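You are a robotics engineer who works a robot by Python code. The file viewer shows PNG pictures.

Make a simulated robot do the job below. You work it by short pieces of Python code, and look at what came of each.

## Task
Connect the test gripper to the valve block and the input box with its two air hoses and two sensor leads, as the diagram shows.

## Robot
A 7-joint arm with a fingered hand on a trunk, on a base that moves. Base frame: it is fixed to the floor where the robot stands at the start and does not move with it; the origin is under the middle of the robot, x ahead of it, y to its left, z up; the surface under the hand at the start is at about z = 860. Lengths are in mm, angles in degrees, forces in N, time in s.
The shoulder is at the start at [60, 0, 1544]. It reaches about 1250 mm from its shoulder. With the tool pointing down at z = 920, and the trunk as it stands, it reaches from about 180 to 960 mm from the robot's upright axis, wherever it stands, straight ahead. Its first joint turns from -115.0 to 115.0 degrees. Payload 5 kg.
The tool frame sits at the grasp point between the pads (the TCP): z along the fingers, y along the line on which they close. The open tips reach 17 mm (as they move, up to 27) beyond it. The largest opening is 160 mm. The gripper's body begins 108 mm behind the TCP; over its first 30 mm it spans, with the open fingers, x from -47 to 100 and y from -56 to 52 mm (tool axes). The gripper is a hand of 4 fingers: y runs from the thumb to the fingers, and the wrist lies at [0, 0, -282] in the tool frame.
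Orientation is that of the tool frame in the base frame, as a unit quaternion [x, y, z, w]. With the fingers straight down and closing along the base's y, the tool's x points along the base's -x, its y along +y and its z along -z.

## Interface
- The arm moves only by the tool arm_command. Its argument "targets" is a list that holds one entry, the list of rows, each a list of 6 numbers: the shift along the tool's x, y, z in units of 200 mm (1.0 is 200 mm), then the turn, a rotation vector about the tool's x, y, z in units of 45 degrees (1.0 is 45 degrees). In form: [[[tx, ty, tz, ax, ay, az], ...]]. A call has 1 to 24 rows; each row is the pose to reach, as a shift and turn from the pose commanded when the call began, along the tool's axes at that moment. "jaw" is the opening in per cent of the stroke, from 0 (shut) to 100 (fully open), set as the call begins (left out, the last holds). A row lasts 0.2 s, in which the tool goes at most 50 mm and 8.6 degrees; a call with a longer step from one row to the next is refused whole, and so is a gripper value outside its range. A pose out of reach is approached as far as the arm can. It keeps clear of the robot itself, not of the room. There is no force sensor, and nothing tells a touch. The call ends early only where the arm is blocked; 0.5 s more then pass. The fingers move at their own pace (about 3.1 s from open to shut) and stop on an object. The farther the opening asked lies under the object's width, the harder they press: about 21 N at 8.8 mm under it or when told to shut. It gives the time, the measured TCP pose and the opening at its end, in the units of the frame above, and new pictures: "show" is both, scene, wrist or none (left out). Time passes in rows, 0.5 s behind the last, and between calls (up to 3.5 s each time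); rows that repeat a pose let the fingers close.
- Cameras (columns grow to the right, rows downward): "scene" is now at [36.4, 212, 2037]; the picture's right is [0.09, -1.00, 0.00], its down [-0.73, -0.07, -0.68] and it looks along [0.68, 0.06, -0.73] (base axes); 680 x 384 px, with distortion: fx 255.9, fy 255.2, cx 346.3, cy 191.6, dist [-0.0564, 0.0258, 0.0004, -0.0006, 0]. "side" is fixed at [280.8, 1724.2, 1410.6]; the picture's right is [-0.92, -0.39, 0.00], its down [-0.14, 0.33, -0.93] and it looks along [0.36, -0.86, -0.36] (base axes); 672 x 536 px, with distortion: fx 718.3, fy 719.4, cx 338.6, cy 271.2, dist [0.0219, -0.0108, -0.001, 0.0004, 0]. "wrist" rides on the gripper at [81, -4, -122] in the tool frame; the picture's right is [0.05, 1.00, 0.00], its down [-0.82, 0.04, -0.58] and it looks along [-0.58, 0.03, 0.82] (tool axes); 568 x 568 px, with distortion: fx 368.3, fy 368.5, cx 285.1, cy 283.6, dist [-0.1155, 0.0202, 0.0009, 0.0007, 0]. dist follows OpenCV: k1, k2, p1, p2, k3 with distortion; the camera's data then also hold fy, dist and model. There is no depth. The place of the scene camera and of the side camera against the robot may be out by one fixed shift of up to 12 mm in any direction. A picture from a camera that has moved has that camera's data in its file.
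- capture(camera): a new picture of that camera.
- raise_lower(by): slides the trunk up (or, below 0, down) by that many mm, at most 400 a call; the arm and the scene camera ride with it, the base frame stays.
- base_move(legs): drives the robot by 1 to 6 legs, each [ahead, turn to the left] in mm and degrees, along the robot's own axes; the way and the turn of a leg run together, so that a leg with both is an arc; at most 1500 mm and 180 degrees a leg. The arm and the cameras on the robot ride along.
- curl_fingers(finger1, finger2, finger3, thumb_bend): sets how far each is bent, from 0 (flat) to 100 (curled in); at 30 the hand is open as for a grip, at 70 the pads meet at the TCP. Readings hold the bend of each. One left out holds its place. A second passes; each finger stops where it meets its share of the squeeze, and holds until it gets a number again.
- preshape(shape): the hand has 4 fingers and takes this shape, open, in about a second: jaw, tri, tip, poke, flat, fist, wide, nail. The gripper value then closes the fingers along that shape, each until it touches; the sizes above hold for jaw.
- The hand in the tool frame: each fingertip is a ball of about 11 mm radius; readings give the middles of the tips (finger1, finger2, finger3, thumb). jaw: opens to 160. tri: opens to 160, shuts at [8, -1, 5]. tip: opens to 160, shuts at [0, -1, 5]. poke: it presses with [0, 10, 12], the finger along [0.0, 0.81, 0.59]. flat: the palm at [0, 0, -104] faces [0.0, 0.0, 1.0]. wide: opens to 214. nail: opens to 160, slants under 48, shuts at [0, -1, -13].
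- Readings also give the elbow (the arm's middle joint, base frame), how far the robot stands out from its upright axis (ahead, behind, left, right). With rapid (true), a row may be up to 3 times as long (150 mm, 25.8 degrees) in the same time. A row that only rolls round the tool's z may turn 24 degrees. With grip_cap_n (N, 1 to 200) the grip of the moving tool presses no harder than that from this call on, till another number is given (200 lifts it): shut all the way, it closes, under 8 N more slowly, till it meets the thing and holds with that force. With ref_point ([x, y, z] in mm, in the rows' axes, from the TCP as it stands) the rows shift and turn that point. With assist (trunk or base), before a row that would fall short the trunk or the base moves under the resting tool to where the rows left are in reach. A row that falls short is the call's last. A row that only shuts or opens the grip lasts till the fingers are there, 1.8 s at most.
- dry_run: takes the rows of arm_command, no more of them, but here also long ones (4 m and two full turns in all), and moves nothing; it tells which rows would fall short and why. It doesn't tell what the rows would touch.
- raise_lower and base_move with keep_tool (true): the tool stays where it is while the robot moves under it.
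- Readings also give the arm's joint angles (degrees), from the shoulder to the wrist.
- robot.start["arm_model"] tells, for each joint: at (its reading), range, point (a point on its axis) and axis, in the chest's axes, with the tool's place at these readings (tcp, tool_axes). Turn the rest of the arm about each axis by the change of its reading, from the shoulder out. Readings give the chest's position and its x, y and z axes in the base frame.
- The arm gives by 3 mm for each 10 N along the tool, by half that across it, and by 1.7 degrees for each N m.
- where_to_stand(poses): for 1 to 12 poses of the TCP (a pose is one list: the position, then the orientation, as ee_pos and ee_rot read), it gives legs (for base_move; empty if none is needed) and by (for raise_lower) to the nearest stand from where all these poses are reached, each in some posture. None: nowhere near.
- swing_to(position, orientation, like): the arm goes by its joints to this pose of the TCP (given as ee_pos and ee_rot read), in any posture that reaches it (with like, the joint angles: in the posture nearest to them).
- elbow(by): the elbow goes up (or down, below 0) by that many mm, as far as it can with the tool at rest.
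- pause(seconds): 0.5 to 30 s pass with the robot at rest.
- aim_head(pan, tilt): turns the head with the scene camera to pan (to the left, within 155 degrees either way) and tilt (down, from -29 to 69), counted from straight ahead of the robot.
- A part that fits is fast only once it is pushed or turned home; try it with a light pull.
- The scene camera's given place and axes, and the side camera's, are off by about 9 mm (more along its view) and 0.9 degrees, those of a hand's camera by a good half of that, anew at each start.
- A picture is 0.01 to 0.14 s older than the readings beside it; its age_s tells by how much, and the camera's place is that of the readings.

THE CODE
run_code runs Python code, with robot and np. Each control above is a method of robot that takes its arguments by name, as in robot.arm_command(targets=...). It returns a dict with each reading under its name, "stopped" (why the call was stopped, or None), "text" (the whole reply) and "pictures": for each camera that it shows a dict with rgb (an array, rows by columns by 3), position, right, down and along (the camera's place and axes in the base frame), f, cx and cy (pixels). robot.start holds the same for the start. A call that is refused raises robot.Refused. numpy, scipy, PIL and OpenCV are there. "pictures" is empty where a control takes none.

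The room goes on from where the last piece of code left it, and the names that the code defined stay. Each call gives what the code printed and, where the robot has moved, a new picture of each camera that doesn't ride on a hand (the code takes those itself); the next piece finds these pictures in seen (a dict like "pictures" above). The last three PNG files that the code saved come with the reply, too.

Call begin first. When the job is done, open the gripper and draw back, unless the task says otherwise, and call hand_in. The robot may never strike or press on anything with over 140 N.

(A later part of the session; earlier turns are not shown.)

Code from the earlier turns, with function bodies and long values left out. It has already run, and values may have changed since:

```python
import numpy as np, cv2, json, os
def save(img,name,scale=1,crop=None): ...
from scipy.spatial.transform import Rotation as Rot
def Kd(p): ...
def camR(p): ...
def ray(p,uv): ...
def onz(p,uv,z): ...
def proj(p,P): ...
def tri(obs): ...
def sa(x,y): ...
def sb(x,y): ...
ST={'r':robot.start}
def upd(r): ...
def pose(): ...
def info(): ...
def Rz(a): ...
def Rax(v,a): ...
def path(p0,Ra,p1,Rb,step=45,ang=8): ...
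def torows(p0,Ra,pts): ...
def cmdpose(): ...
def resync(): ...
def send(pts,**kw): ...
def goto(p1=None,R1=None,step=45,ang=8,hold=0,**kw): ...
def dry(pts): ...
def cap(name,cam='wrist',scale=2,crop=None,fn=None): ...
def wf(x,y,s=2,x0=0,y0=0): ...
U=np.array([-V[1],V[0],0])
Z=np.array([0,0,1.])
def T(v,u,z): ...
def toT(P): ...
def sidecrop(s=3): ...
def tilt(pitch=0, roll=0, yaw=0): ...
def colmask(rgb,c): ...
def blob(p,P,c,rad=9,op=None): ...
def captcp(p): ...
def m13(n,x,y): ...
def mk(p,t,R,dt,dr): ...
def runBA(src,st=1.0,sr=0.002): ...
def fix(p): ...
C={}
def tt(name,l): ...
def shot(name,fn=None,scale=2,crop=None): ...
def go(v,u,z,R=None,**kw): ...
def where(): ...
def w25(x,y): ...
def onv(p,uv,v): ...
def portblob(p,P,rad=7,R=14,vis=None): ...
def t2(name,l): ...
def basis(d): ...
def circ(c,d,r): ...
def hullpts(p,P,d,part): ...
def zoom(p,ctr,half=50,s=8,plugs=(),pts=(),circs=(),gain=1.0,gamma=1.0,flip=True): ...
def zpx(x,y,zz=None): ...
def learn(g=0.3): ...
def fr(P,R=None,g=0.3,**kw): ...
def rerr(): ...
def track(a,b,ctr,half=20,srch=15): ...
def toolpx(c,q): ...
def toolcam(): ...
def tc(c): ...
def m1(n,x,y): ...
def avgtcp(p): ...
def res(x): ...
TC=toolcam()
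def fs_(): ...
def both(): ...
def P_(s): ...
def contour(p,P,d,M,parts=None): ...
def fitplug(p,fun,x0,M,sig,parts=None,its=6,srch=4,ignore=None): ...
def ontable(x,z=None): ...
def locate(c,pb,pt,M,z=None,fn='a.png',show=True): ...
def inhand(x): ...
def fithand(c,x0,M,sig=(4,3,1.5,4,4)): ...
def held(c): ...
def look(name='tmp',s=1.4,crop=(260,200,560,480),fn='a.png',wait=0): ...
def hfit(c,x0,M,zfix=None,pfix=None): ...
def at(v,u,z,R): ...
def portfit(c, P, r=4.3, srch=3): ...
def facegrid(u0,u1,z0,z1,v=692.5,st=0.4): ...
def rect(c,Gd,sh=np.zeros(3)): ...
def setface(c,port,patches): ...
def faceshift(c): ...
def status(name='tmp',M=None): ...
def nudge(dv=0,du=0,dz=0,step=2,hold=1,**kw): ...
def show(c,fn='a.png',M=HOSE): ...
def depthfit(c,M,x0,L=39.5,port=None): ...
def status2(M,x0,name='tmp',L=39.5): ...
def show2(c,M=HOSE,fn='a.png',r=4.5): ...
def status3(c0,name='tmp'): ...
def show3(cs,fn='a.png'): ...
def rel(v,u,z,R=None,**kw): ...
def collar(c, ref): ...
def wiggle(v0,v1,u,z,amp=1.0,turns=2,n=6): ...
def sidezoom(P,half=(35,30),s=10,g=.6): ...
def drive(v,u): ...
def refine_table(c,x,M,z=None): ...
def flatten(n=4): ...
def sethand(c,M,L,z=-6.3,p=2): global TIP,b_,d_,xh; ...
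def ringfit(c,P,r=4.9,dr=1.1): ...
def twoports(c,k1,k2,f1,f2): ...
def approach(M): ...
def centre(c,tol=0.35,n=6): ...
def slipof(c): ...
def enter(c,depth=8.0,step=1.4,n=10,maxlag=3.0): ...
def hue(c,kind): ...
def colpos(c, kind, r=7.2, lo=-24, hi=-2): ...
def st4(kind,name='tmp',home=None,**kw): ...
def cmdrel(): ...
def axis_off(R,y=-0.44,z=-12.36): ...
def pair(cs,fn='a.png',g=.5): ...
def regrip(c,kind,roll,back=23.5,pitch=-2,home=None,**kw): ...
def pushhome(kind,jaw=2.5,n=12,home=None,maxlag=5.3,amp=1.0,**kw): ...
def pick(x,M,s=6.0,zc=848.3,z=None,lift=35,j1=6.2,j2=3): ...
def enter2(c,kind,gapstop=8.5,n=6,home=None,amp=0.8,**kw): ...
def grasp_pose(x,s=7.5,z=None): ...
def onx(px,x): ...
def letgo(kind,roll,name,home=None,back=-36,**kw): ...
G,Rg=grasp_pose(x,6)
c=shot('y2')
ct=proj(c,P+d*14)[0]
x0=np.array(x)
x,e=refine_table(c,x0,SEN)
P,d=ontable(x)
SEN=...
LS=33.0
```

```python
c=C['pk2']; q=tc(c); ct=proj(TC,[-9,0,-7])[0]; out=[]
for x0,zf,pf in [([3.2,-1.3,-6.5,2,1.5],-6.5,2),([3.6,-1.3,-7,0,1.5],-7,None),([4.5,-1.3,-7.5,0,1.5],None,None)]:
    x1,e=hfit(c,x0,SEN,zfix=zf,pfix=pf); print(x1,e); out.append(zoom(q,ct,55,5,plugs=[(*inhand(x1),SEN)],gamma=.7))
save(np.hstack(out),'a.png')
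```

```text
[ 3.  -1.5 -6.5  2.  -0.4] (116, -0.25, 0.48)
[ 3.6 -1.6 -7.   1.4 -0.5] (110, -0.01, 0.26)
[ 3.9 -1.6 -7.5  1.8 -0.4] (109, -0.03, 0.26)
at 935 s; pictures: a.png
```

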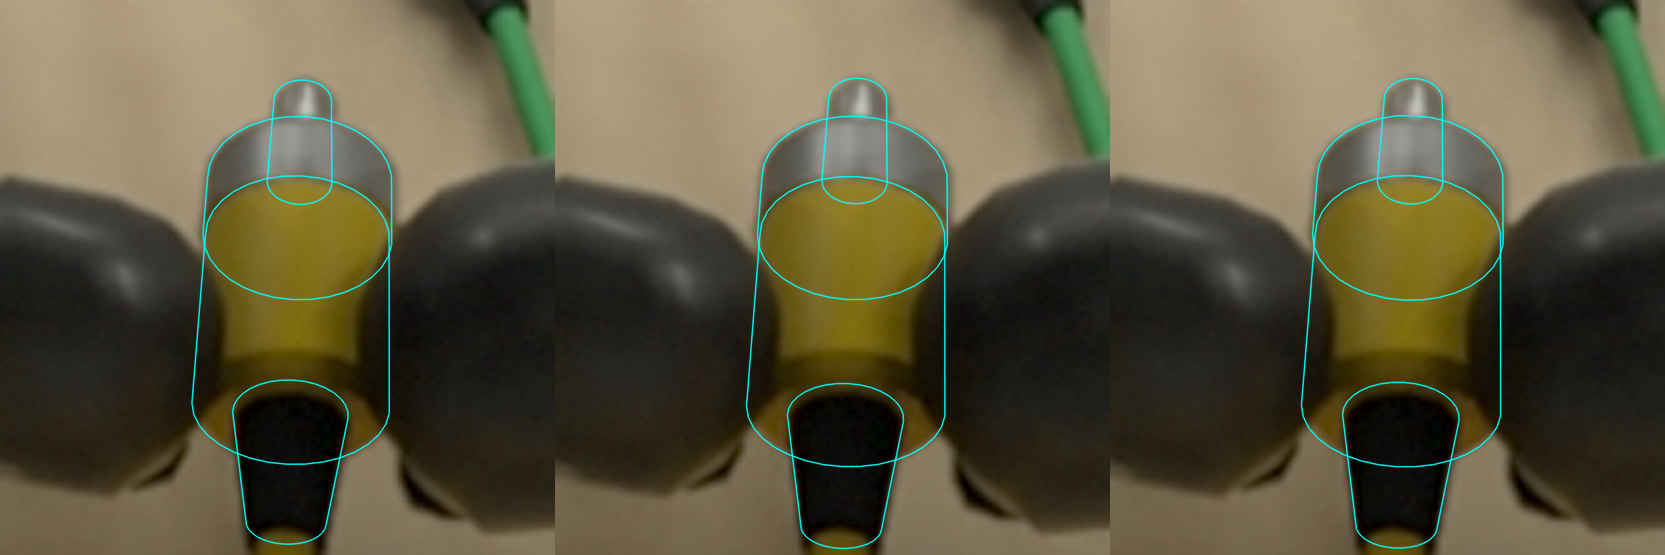

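```python
xh=np.array([3.6,-1.6,-7,1.4,-0.5]); flatten()
fr(T(875,-200,960),tilt(0,0,-105),step=15,ang=4); fr(T(885,-90,1060),tilt(0,0,-70),step=22,ang=5)
c=look('tmp',crop=(300,120,500,300))
```

```text
[4.0, 73.0, 1.0, 58.0]
held [-0.11, -0.61, 0.95]
T [ 886.5  -89.3 1061.4] err [1.1 0.5 1. ] J [23.3, 71.1, 5.1, 69.2, -7.7, 40.0, -35.7] elbowT [ 571.     5.9 1668.4] w 127.3 t 940.7
at 941 s; pictures: scene, side, a.png
```

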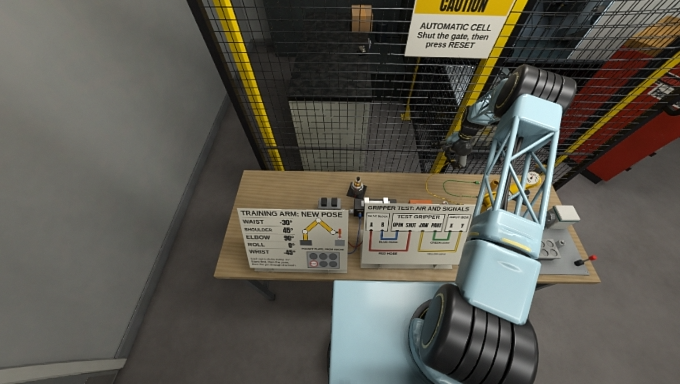

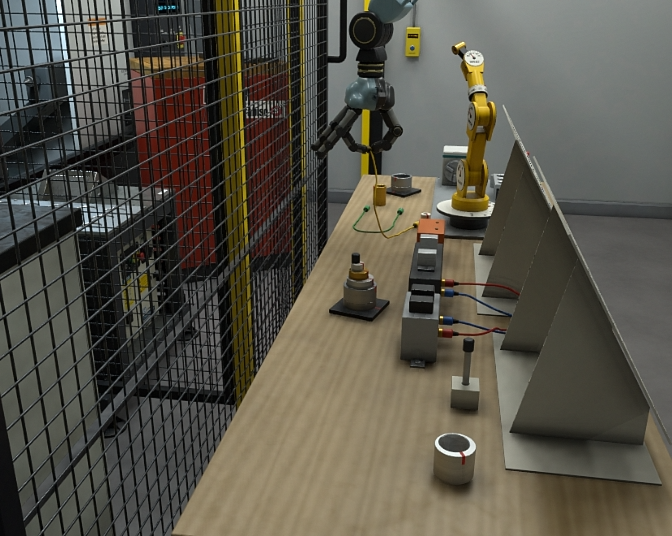

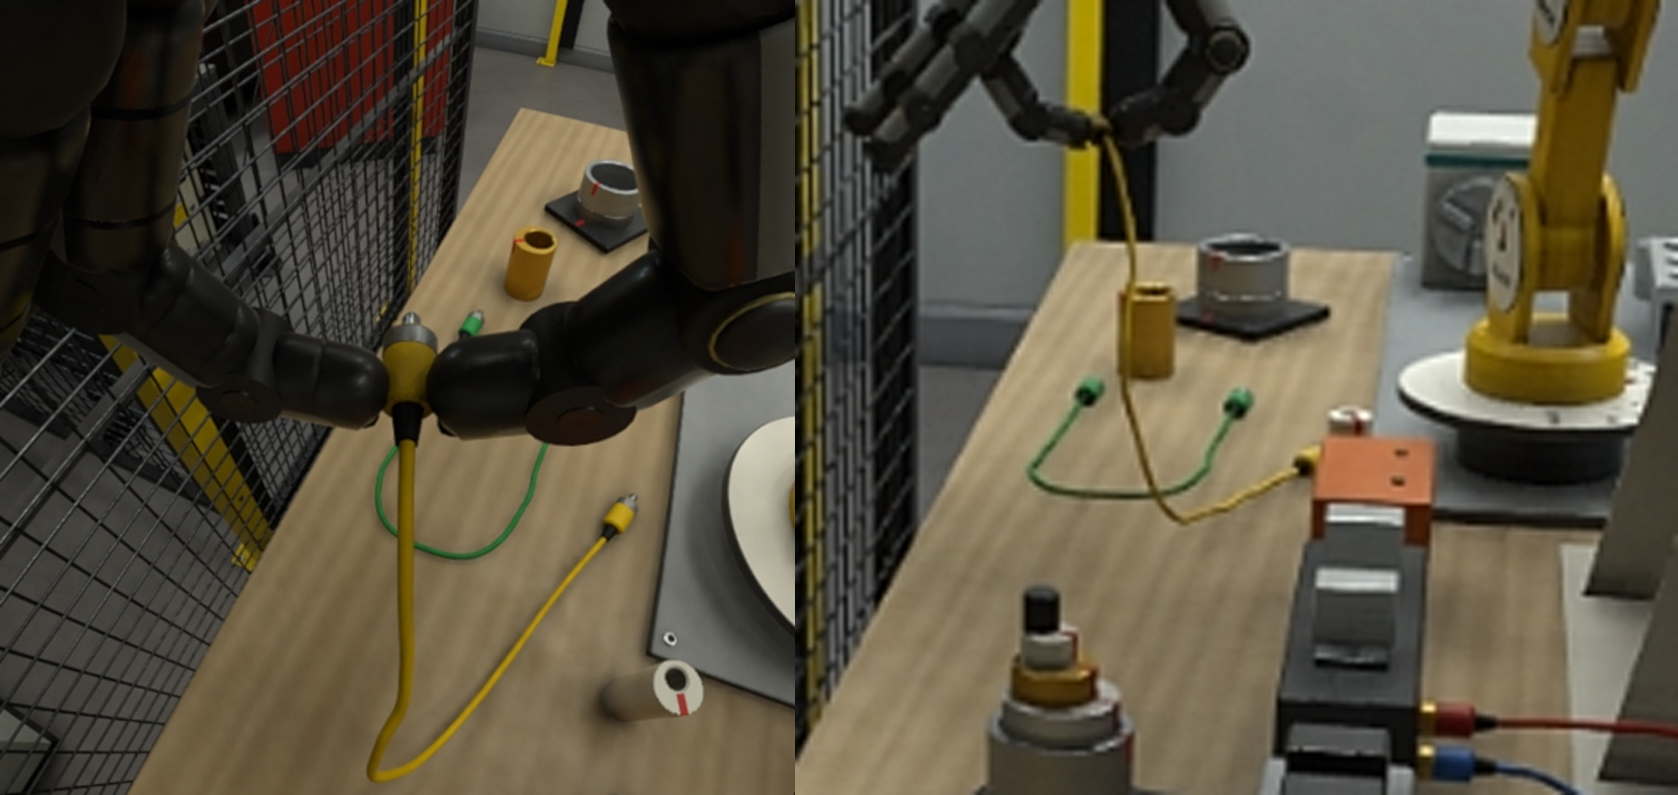

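```python
fr(T(905,20,1120),tilt(0,0,-70),step=20,ang=5); fr(T(910,130,1150),tilt(0,0,-60),step=16,ang=5)
c=look('tmp',crop=(300,100,520,340))
```

```text
held [-0.09, -1.22, 0.94]
T [ 909.8  131.9 1149.5] err [-0.1  1.3 -0.3] J [8.9, 61.0, 6.6, 78.4, -8.7, 41.1, -29.0] elbowT [ 577.9  130.8 1747.8] w 127.3 t 945.1
at 945 s; pictures: scene, side, a.png
```

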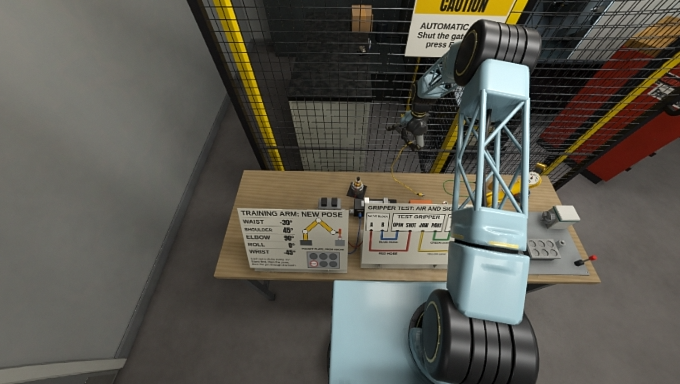

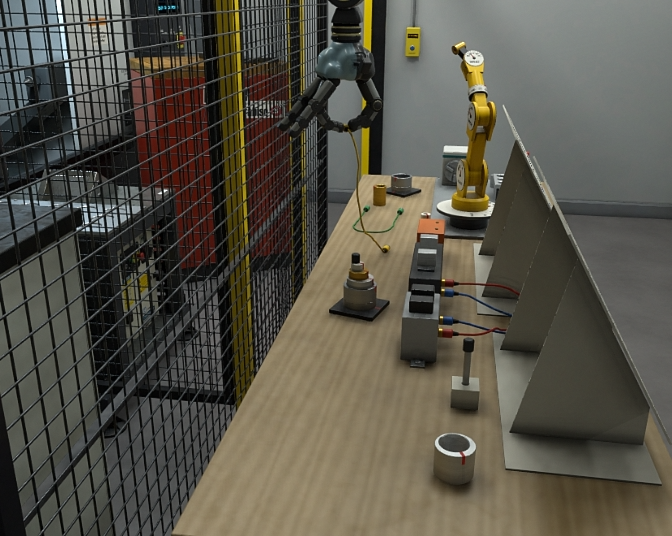

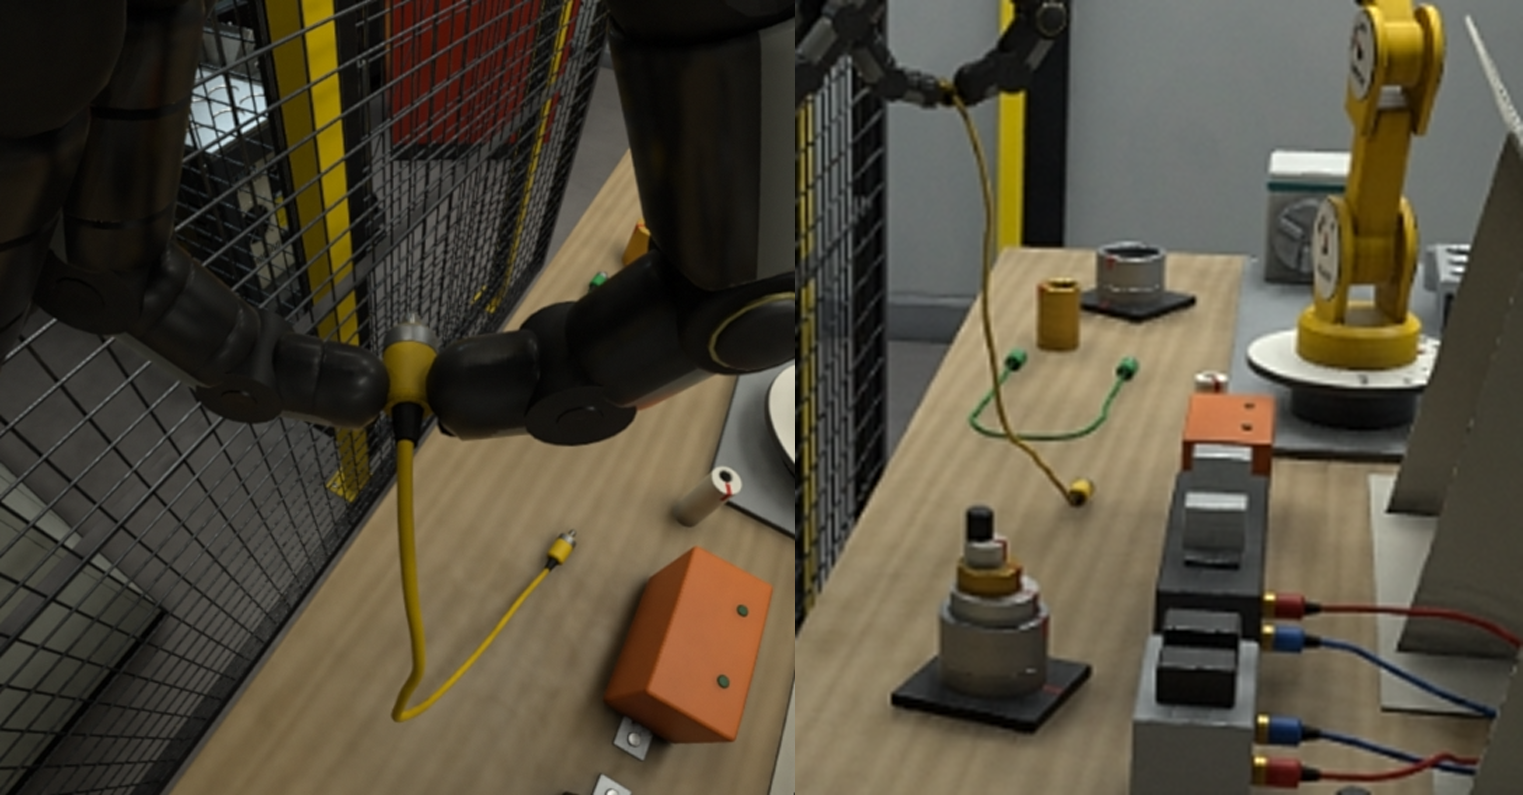

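```python
fr(T(935,165,1200),tilt(0,0,-45),step=10,ang=3); fr(T(965,165,1225),tilt(0,0,-5),step=8,ang=3)
c=look('tmp',crop=(260,60,520,340),wait=1)
```

```text
held [-0.01, -4.95, 0.8]
T [ 964.2  164.7 1225.6] err [-0.5 -0.1  0.4] J [12.5, 61.6, 19.4, 68.3, -21.6, 53.5, -74.8] elbowT [ 574.1  110.3 1749.5] w 127.3 t 952.1
at 952 s; pictures: scene, side, a.png
```

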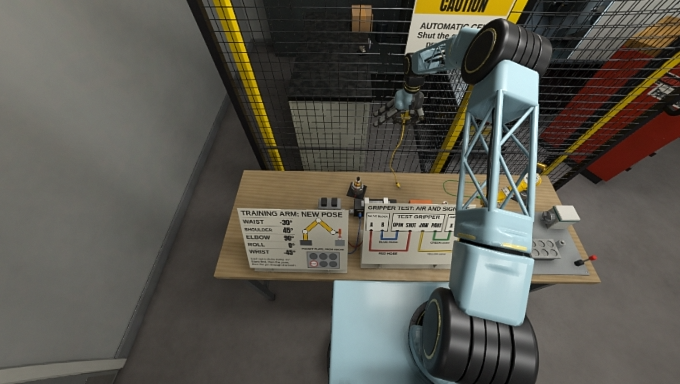

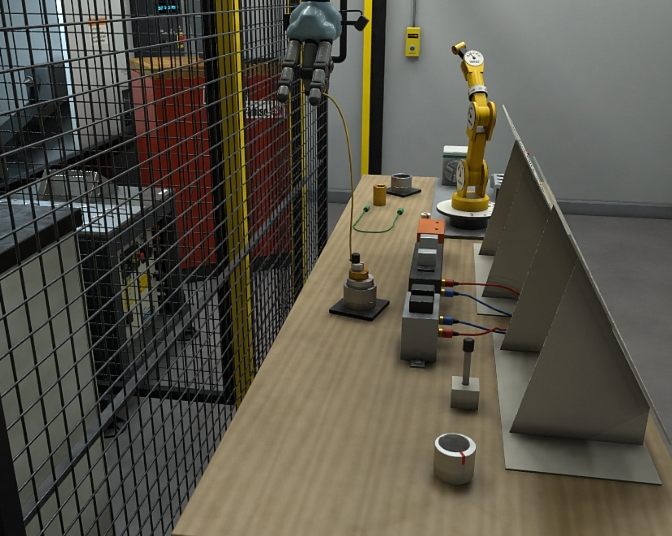

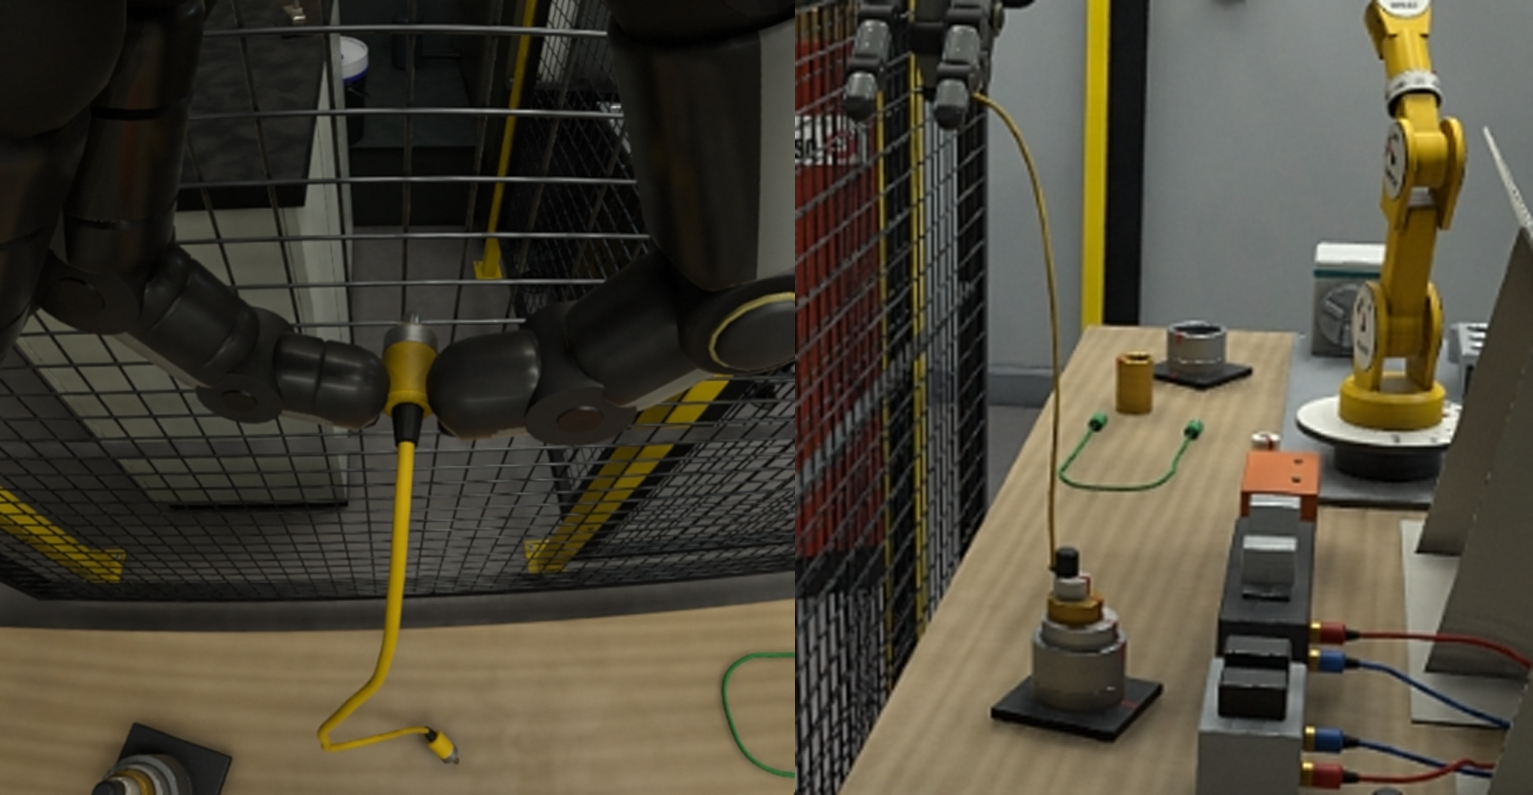

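```python
fr(T(880,140,1215),tilt(0,0,0),step=10,ang=3); fr(T(790,132,1170),tilt(5,0,0),step=10,ang=3)
c=look('tmp',crop=(300,100,540,340),wait=.5)
```

```text
held [-0.32, -2.9, 0.84]
T [ 788.6  132.3 1169.4] err [-1.   0.3 -0.4] J [18.5, 53.4, 18.1, 96.9, -24.4, 39.0, -76.8] elbowT [ 529.    75.9 1812.2] w 127.3 t 958.1
at 958 s; pictures: scene, side, a.png
```

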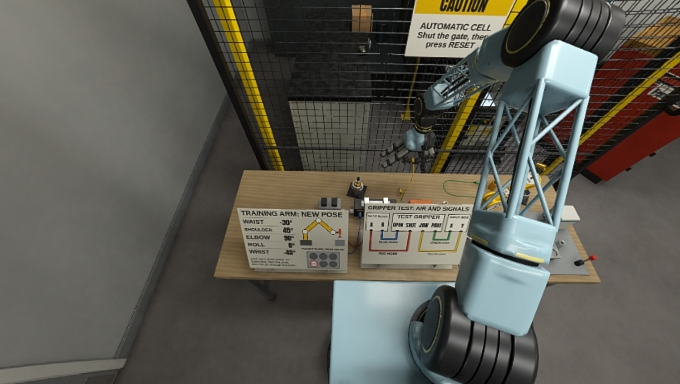

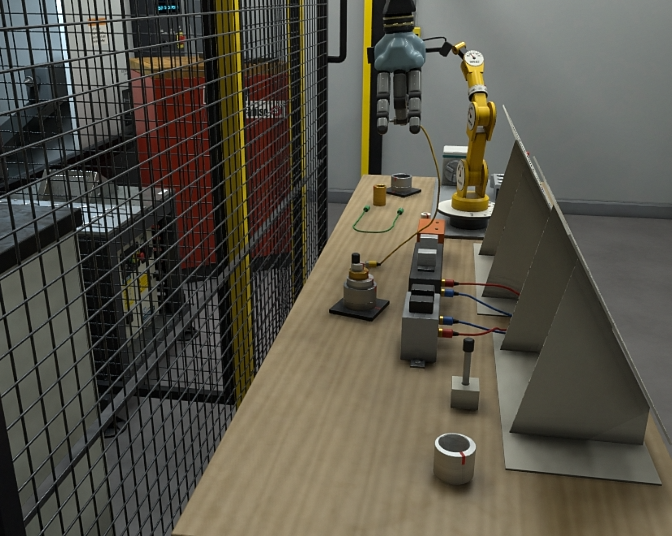

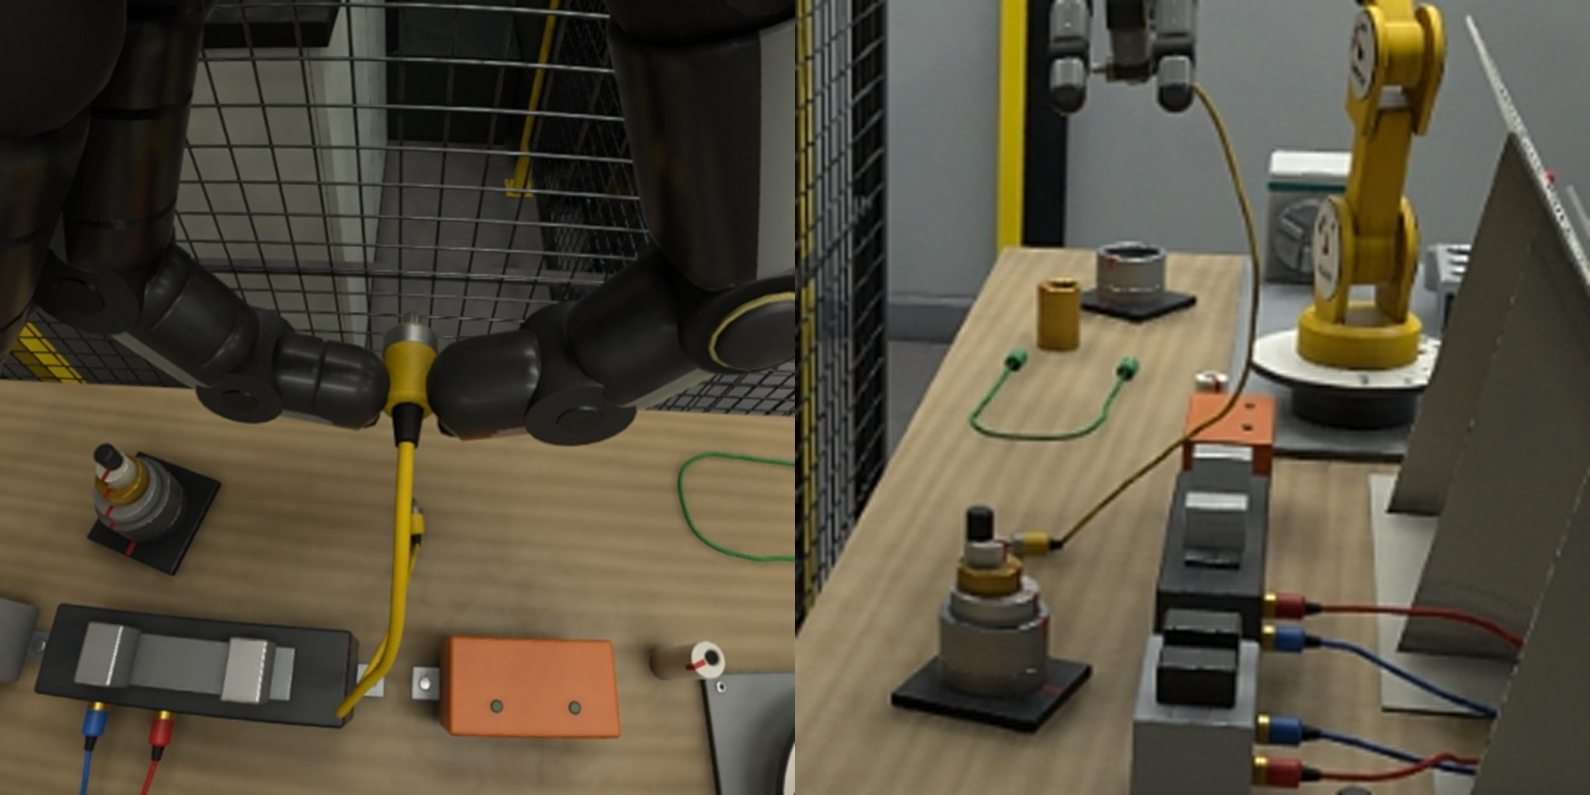

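```python
fr(T(778,112,1100),tilt(5,0,0),step=10,ang=3); fr(T(755,118,1030),tilt(5,5,0),step=10,ang=3)
c=look('tmp',crop=(320,140,540,340),wait=.5)
```

```text
held [-0.26, -2.12, 0.86]
T [ 756.3  118.5 1029.3] err [ 0.9  0.4 -0.5] J [21.9, 65.7, 17.3, 96.0, -26.5, 28.1, -79.3] elbowT [ 565.2   34.2 1714.7] w 127.3 t 967.0
at 967 s; pictures: scene, side, a.png
```

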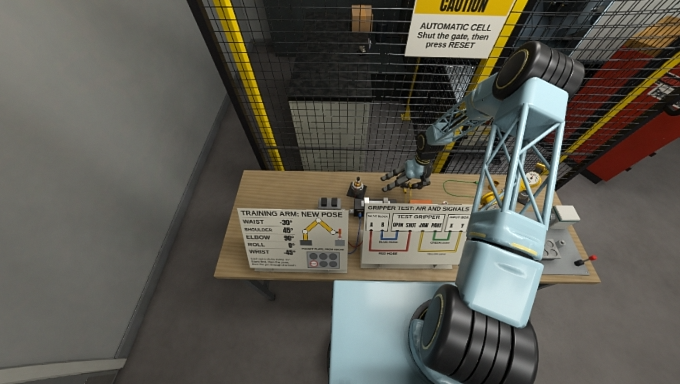

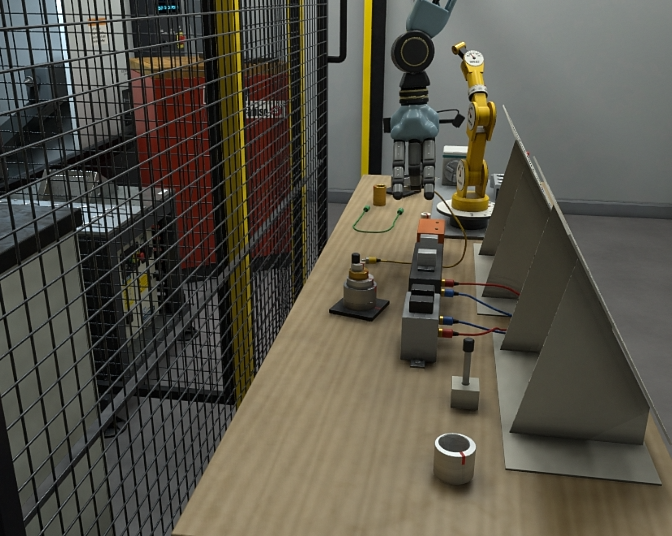

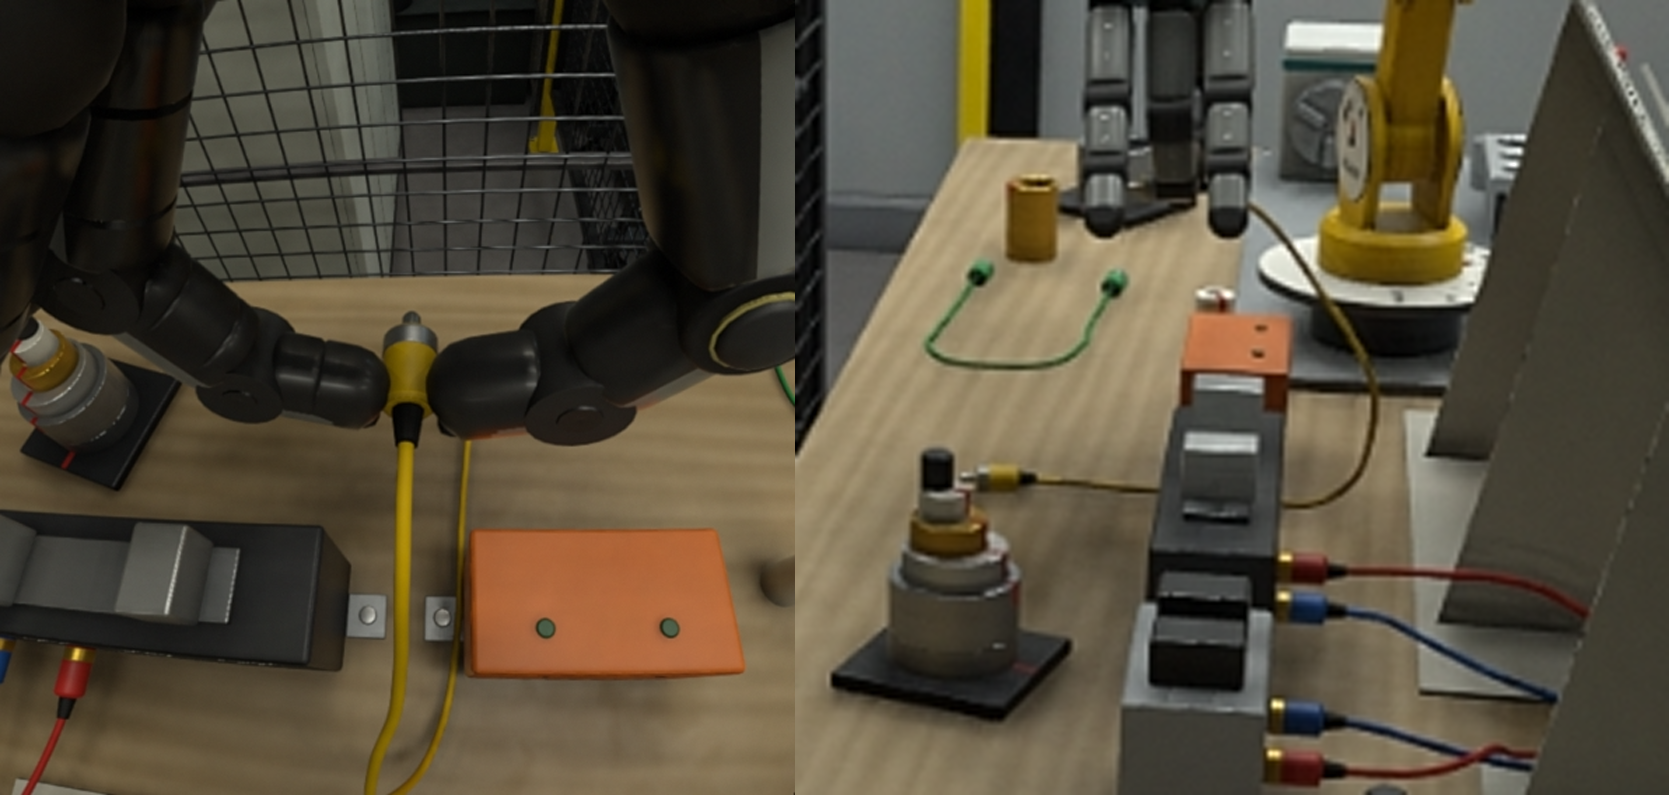

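```python
RI=tilt(0,38,0)
fr(T(730,190,1025),tilt(5,22,0),step=12,ang=3); fr(T(680,243,1005),tilt(6,38,0),step=12,ang=3); where()
c=look('tmp',crop=(320,140,540,340),wait=.5)
```

```text
T [ 680.8  243.2 1006.2] err [0.5 0.2 0.8] J [45.4, 82.1, 39.7, 101.5, -20.0, 27.2, -97.0] elbowT [ 491.1 -139.2 1584.3] w 127.3 t 971.0
held [-0.32, -1.18, 0.97]
T [ 680.5  243.5 1006. ] err [0.3 0.4 0.6] J [45.4, 82.1, 39.7, 101.5, -20.0, 27.2, -97.0] elbowT [ 491.1 -139.2 1584.3] w 127.3 t 971.5
at 972 s; pictures: scene, side, a.png
```

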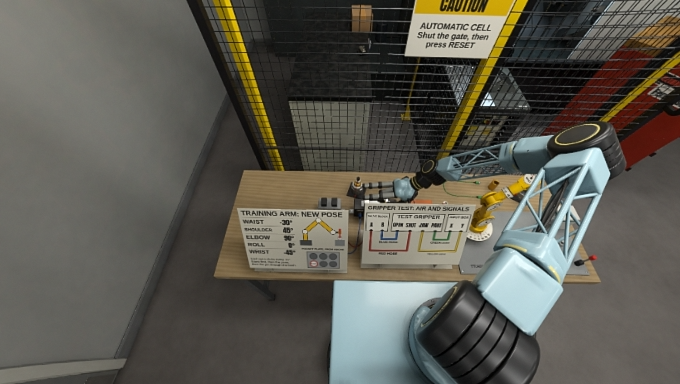

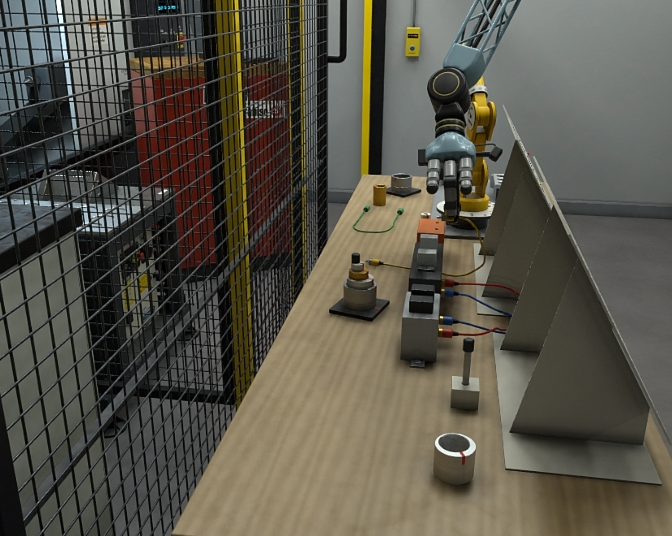

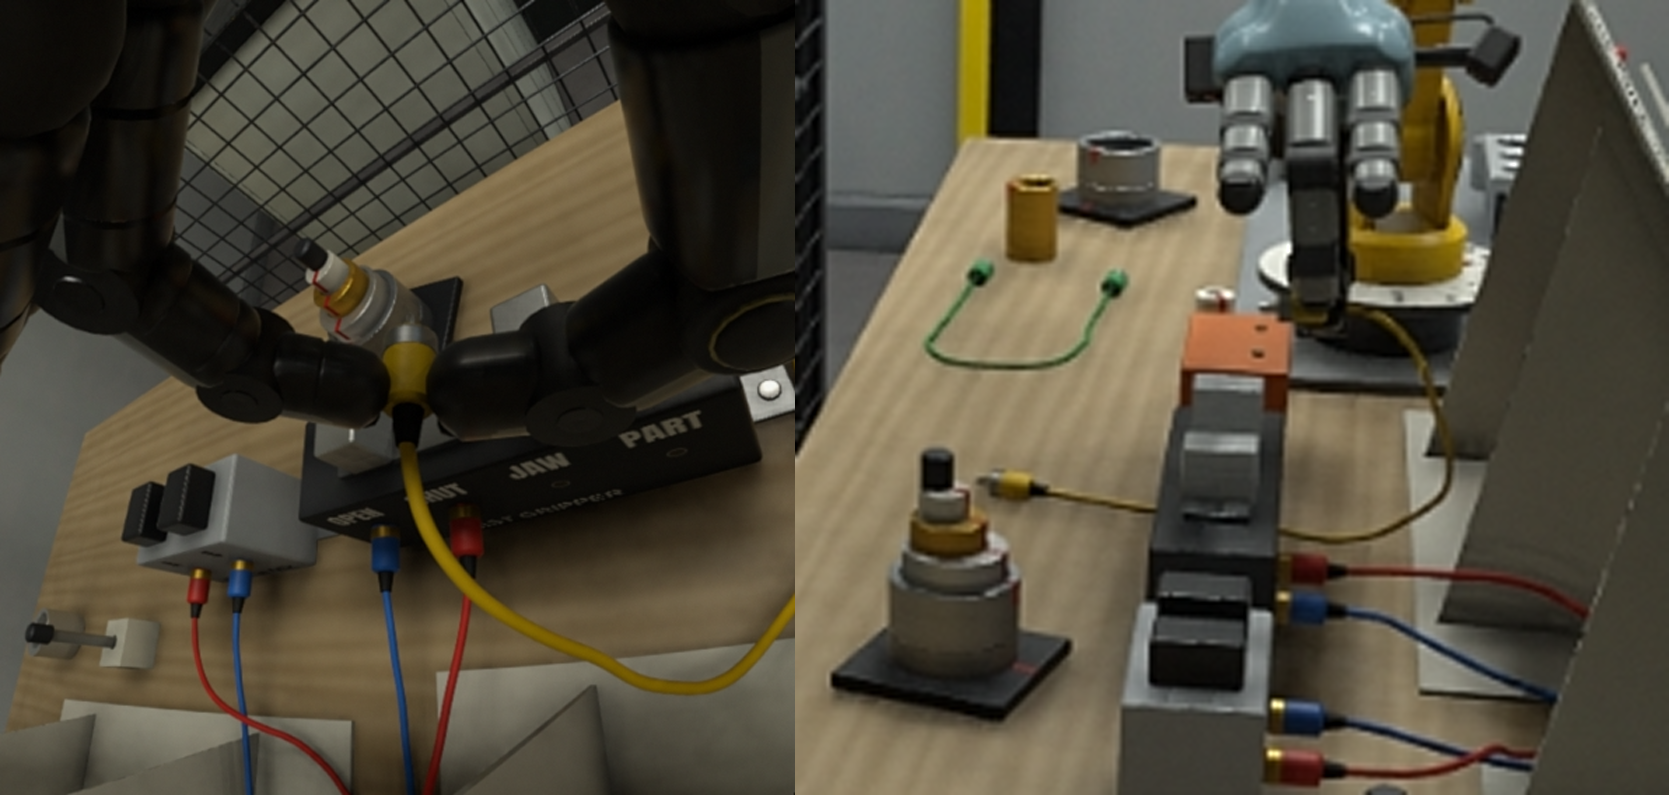

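```python
print([j['range'] for j in robot.start['arm_model']['joints']] if 'joints' in robot.start['arm_model'] else robot.start['arm_model'])
upd(robot.elbow(by=40)); where()
sethand(c,SEN,LS,z=-7,p=1)
fr(T(660,245,965),tilt(3,38,0),step=12,ang=3); fr(at(684,241,925,RI),RI,step=10,ang=3)
c=look('tmp',crop=(400,60,600,320),wait=.5)
```

```text
{'at': [27.2, 45.68, 10.41, 118.93, -25.45, 17.47, -85.49], 'range': [[-112.0, 112.0], [-18.0, 155.0], [-147.0, 147.0], [2.0, 147.0], [-164.0, 164.0], [-115.0, 115.0], [-172.0, 172.0]], 'point': [[59.9, 0.0, -99.9], [59.9, 0.0, 0.1], [155.2, -49.0, 104.7], [407.5, -169.9, 318.5], [490.2, -181.9, 189.5], [584.0, -174.4, -109.3], [584.1, -174.4, -179.3]], 'axis': [[0.0001, 0.0, -1.0], [0.4571, 0.8894, 0.0], [0.6363, -0.3271, 0.6987], [0.3373, 0.9325, 0.1293], [0.2995, 0.024, -0.9538], [-0.0789, 0.9969, 0.0003], [0.0002, 0.0003, -1.0]], 'slides': [False, False, False, False, False, False, False], 'tcp': [584.1, -174.3, -391.1], 'tool_axes': [[-1.0, -0.0002, -0.0002], [-0.0002, 1.0, 0.0003], [0.0002, 0.0003, -1.0]]}
T [ 680.3  243.4 1005.9] err [0.1 0.3 0.5] J [38.8, 77.0, 31.5, 101.9, 2.7, 25.7, -115.2] elbowT [ 521.3  -97.6 1619.1] w 127.3 t 976.7
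in hand [ 3.6 -1.6 -7.   1.   0.5] (90, -0.2, 0.53) tip [-29.4  -1.9  -6.4]
held [-0.2, -1.32, 0.94]
T [654.9 247.  920.3] err [ 0.2  0.2 -0.6] J [42.0, 86.6, 31.6, 101.0, -2.2, 16.2, -121.1] elbowT [ 511.6 -119.5 1538.8] w 127.3 t 980.6
at 981 s; pictures: scene, side, a.png
```

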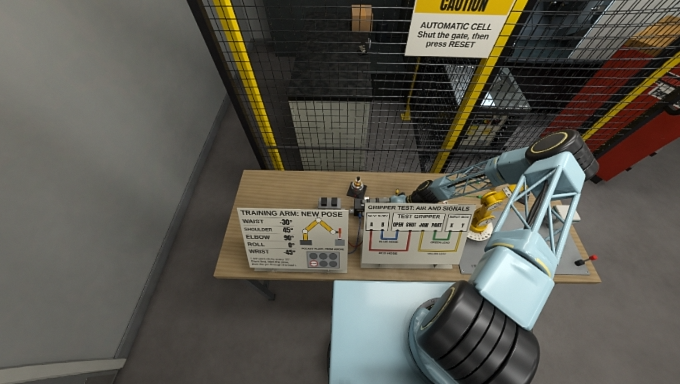

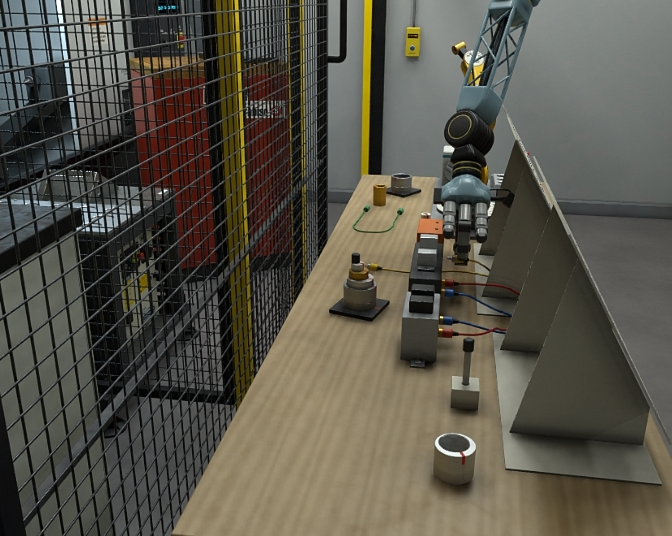

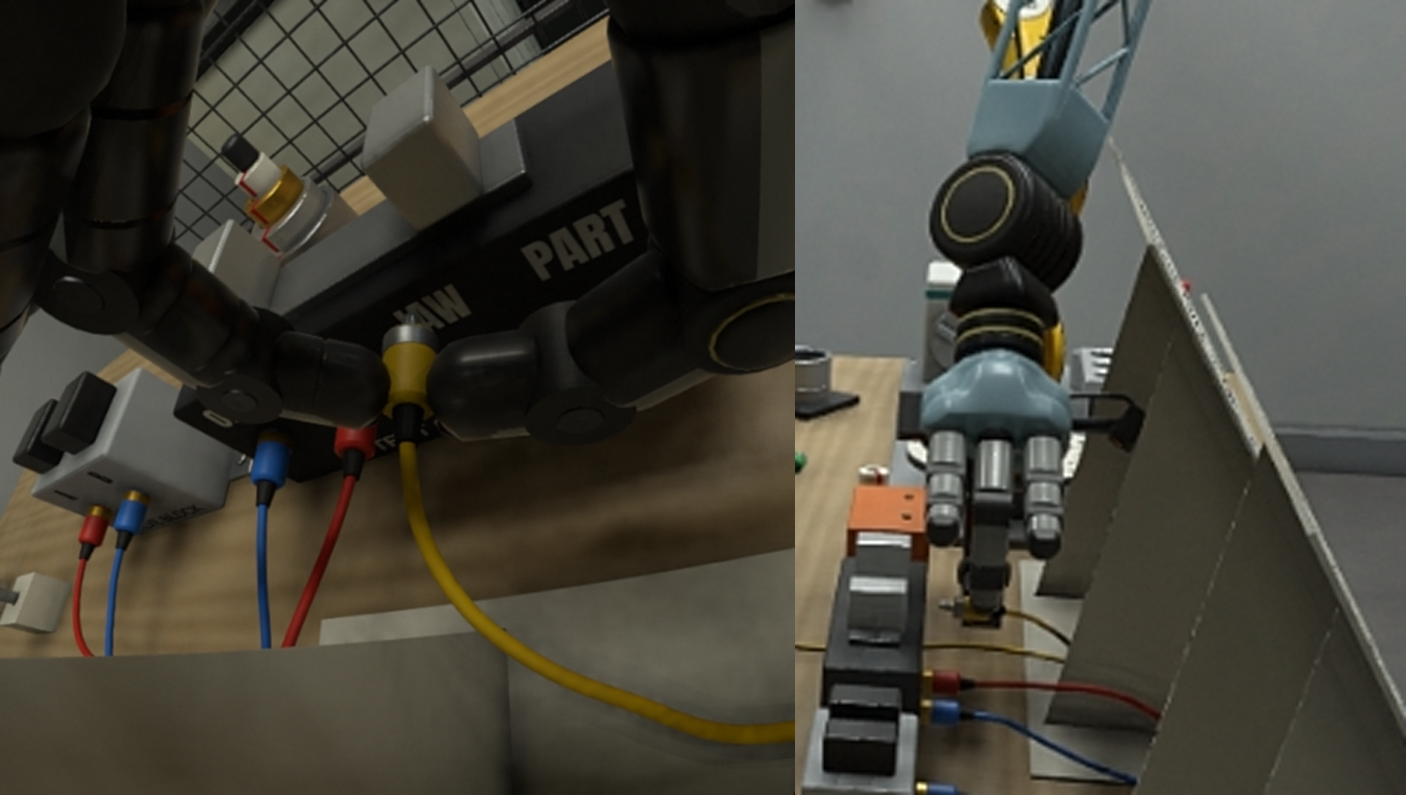

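```python
upd(robot.elbow(by=-35)); where()
def signview(fn='b.png'):
    p=robot.capture(camera='side')['pictures']['side']; a=p['rgb'].copy()
    x0,y0,x1,y1=420,40,560,200; s=6
    b=cv2.resize(a[y0:y1,x0:x1],None,fx=s,fy=s,interpolation=cv2.INTER_CUBIC)
    save(b,fn)
signview()
```

```text
T [655.4 246.7 921.1] err [ 0.8 -0.1  0.2] J [44.2, 84.6, 34.3, 103.9, -11.0, 16.5, -112.0] elbowT [ 498.4 -132.9 1525.8] w 127.3 t 982.1
at 982 s; pictures: scene, side, b.png
```

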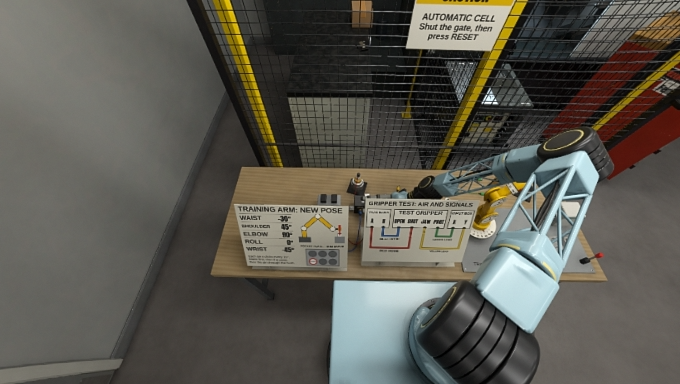

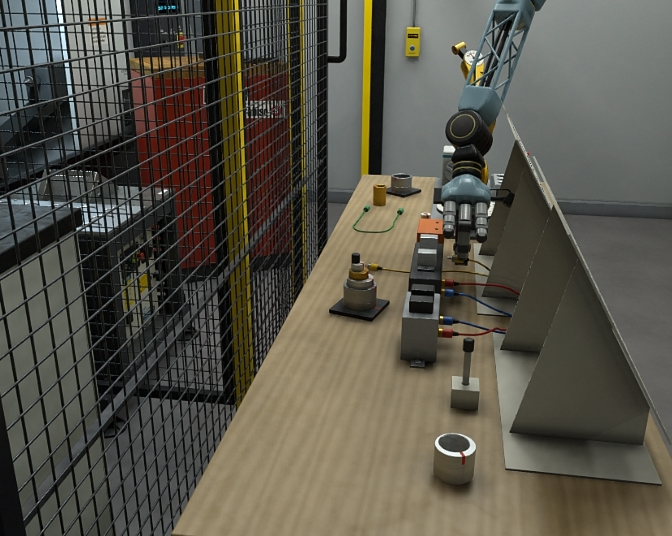

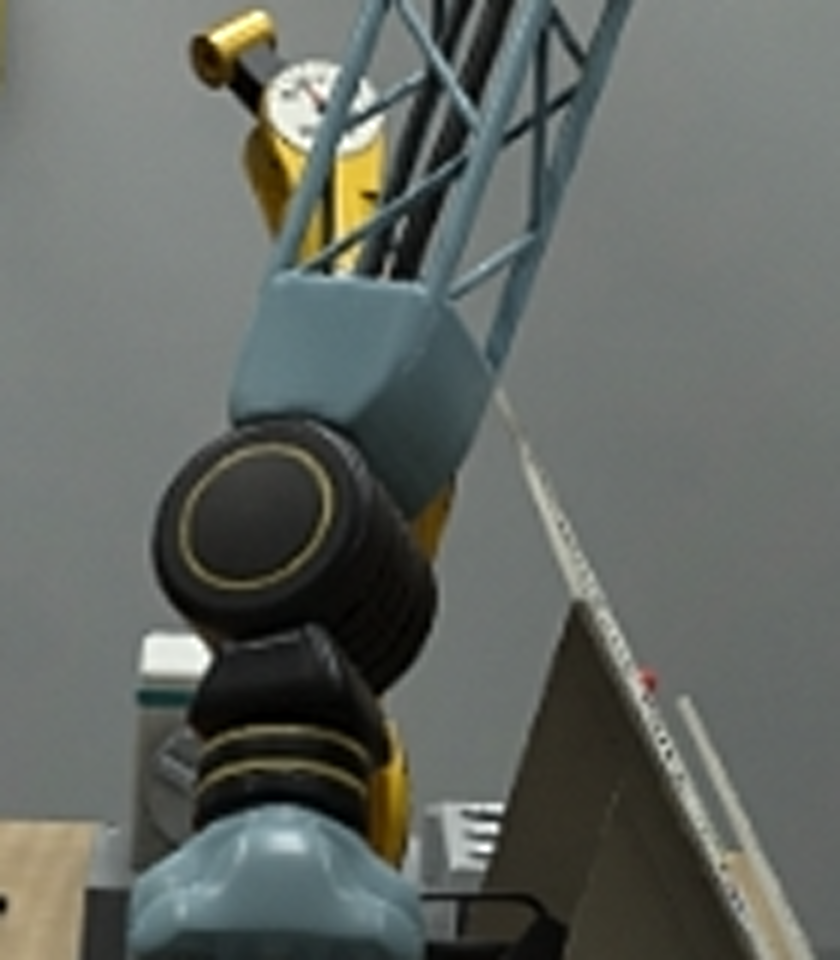

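```python
sp=robot.capture(camera='side')['pictures']['side']
def onu(p,px,u):
    o,d=ray(p,px); return o+d*(u-o@U)/(d@U)
f=lambda x,y:(420+x/6,40+y/6)
print('far corner',toT(onu(sp,f(497,392),-98)), 'gusset5 top',toT(onu(sp,f(580,600),5)))
r=ST['r']; t=np.array(r['ee_pos']); R_=Rot.from_quat(r['ee_rot']).as_matrix(); W=t+R_@np.array([0,0,-282.]); print('wrist',toT(W),proj(sp,W), f(290,560))
E=np.array(r['elbow']); print('elbow',toT(E),proj(sp,E))
for u_ in (-40,-10,20,50): print(u_,toT(onu(sp,f(495,370),u_)), toT(onu(sp,f(435,600),u_)))
print('tcp',proj(sp,t)); print(r['text'][:900])
```

```text
far corner [ 575.7  -98.  1179.3] gusset5 top [ 547.4    5.  1120.4]
wrist [ 655.1   73.6 1143.8] [[467.2 133.5]] (468.3333333333333, 133.33333333333331)
elbow [ 498.4 -132.9 1525.8] [[553.  -62.9]]
-40 [ 581.   -40.  1195.1] [ 596.   -40.  1110.9]
-10 [ 583.  -10. 1199.] [ 597.7  -10.  1116.3]
20 [ 584.9   20.  1202.9] [ 599.4   20.  1121.8]
50 [ 586.9   50.  1206.9] [ 601.1   50.  1127.3]
tcp [[460.8 261.9]]
time: 982.1
ee_pos: [576.3, 397.9, 921.1]
ee_rot: [-0.115, 0.939, 0.322, -0.039]
width: 127.3
shape: fingers
bend: [4.0, 73.0, 1.0, 58.0]
fingertips: [[30.1, 120.7, -11.4], [-0.4, 13.4, -11.0], [-29.6, 123.8, -14.5], [0.4, -17.5, -13.7]]
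joint angles: [44.2, 84.6, 34.3, 103.9, -11.0, 16.5, -112.0]
elbow: [515.8, -8.4, 1525.8]
trunk travel left (down, up): [-902.0, 88.0]
robot x, y, heading: [14.7, 205.7, 14.2]
stands out: [656.0, 310.0, 350.0, 428.0]
chest position: [12.1, 207.1, 1514.1]
chest axes: [[0.9704, 0.2415, -0.0002], [-0.2415, 0.9704, 0.0], [0.0002, 0.0, 1.0]]
head pan, tilt: [0.1, 58.1]
at 982 s; pictures: none, as the robot has not moved
```

```python
AM=robot.start['arm_model']; AP=np.array(AM['point']); AX=np.array(AM['axis']); AT=np.array(AM['at']); RG=np.array(AM['range'])
def FK(J,cp,cR):
    Rr=np.eye(3); tt=np.zeros(3); pts=[];axs=[]
    for i in range(7):
        p=Rr@AP[i]+tt; a=Rr@AX[i]; pts.append(p); axs.append(a)
        Ri=Rot.from_rotvec(a/np.linalg.norm(a)*np.radians(J[i]-AT[i])).as_matrix(); Rr=Ri@Rr; tt=Ri@(tt-p)+p
    tcp=Rr@np.array(AM['tcp'])+tt; Rt=Rr@np.array(AM['tool_axes']).T
    return cp+cR@tcp, cR@Rt, [cp+cR@p for p in pts],[cR@a for a in axs]
def chest(): r=ST['r']; return np.array(r['chest position']), np.array(r['chest axes']).T
def forearm(pts,axs,w6=41,wp=30):
    W=pts[5]; fa=-axs[4]; j6=axs[5]; pp=np.cross(fa,j6); out=[]
    for a,k in [(45,.8),(85,1.0),(150,1.03),(220,1.06),(300,1.1)]:
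        out.append([W+fa*a+k*(s1*w6*j6+s2*wp*pp) for s1,s2 in[(1,1),(1,-1),(-1,-1),(-1,1)]])
    return np.array(out)
J=np.array(ST['r']['joint angles']); t,Rt,pts,axs=FK(J,*chest()); print(toT(t),[toT(p).tolist() for p in pts])
def signview(fn='b.png'):
    sp=robot.capture(camera='side')['pictures']['side']; x0,y0,x1,y1=420,40,560,200; s=6
    b=cv2.resize(sp['rgb'][y0:y1,x0:x1],None,fx=s,fy=s,interpolation=cv2.INTER_CUBIC)
    t,Rt,pts,axs=FK(np.array(ST['r']['joint angles']),*chest()); F=forearm(pts,axs)
    g=lambda P:((proj(sp,P)-[x0,y0]+.5)*s).astype(np.int32)
    for ring in F[:3]: cv2.polylines(b,[g(ring)],True,(255,0,0),1,cv2.LINE_AA)
    for k in range(4): cv2.polylines(b,[g(F[:,k])],False,(255,0,0),1,cv2.LINE_AA)
    cv2.polylines(b,[g(np.array([T(575.7,-98,1179.3),T(575.7,338,1179.3)]))],False,(0,255,0),1,cv2.LINE_AA)
    save(b,fn)
signview()
```

```text
[653.8 247.7 920.7] [[121.723163080896, 197.99979165778052, 1414.1880199999998], [121.74213077274867, 197.99202969533346, 1514.1880200436951], [228.56648616141302, 93.99260899828207, 1528.2242621144708], [497.23845619863323, -133.5831153254704, 1525.5861903014509], [570.7593545184417, -84.3612781971693, 1399.9005749180467], [653.5047652235178, 74.22094459554914, 1142.7135811806936], [653.6438241079286, 117.28380154439064, 1087.5247431971206]]
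at 982 s; pictures: b.png
```

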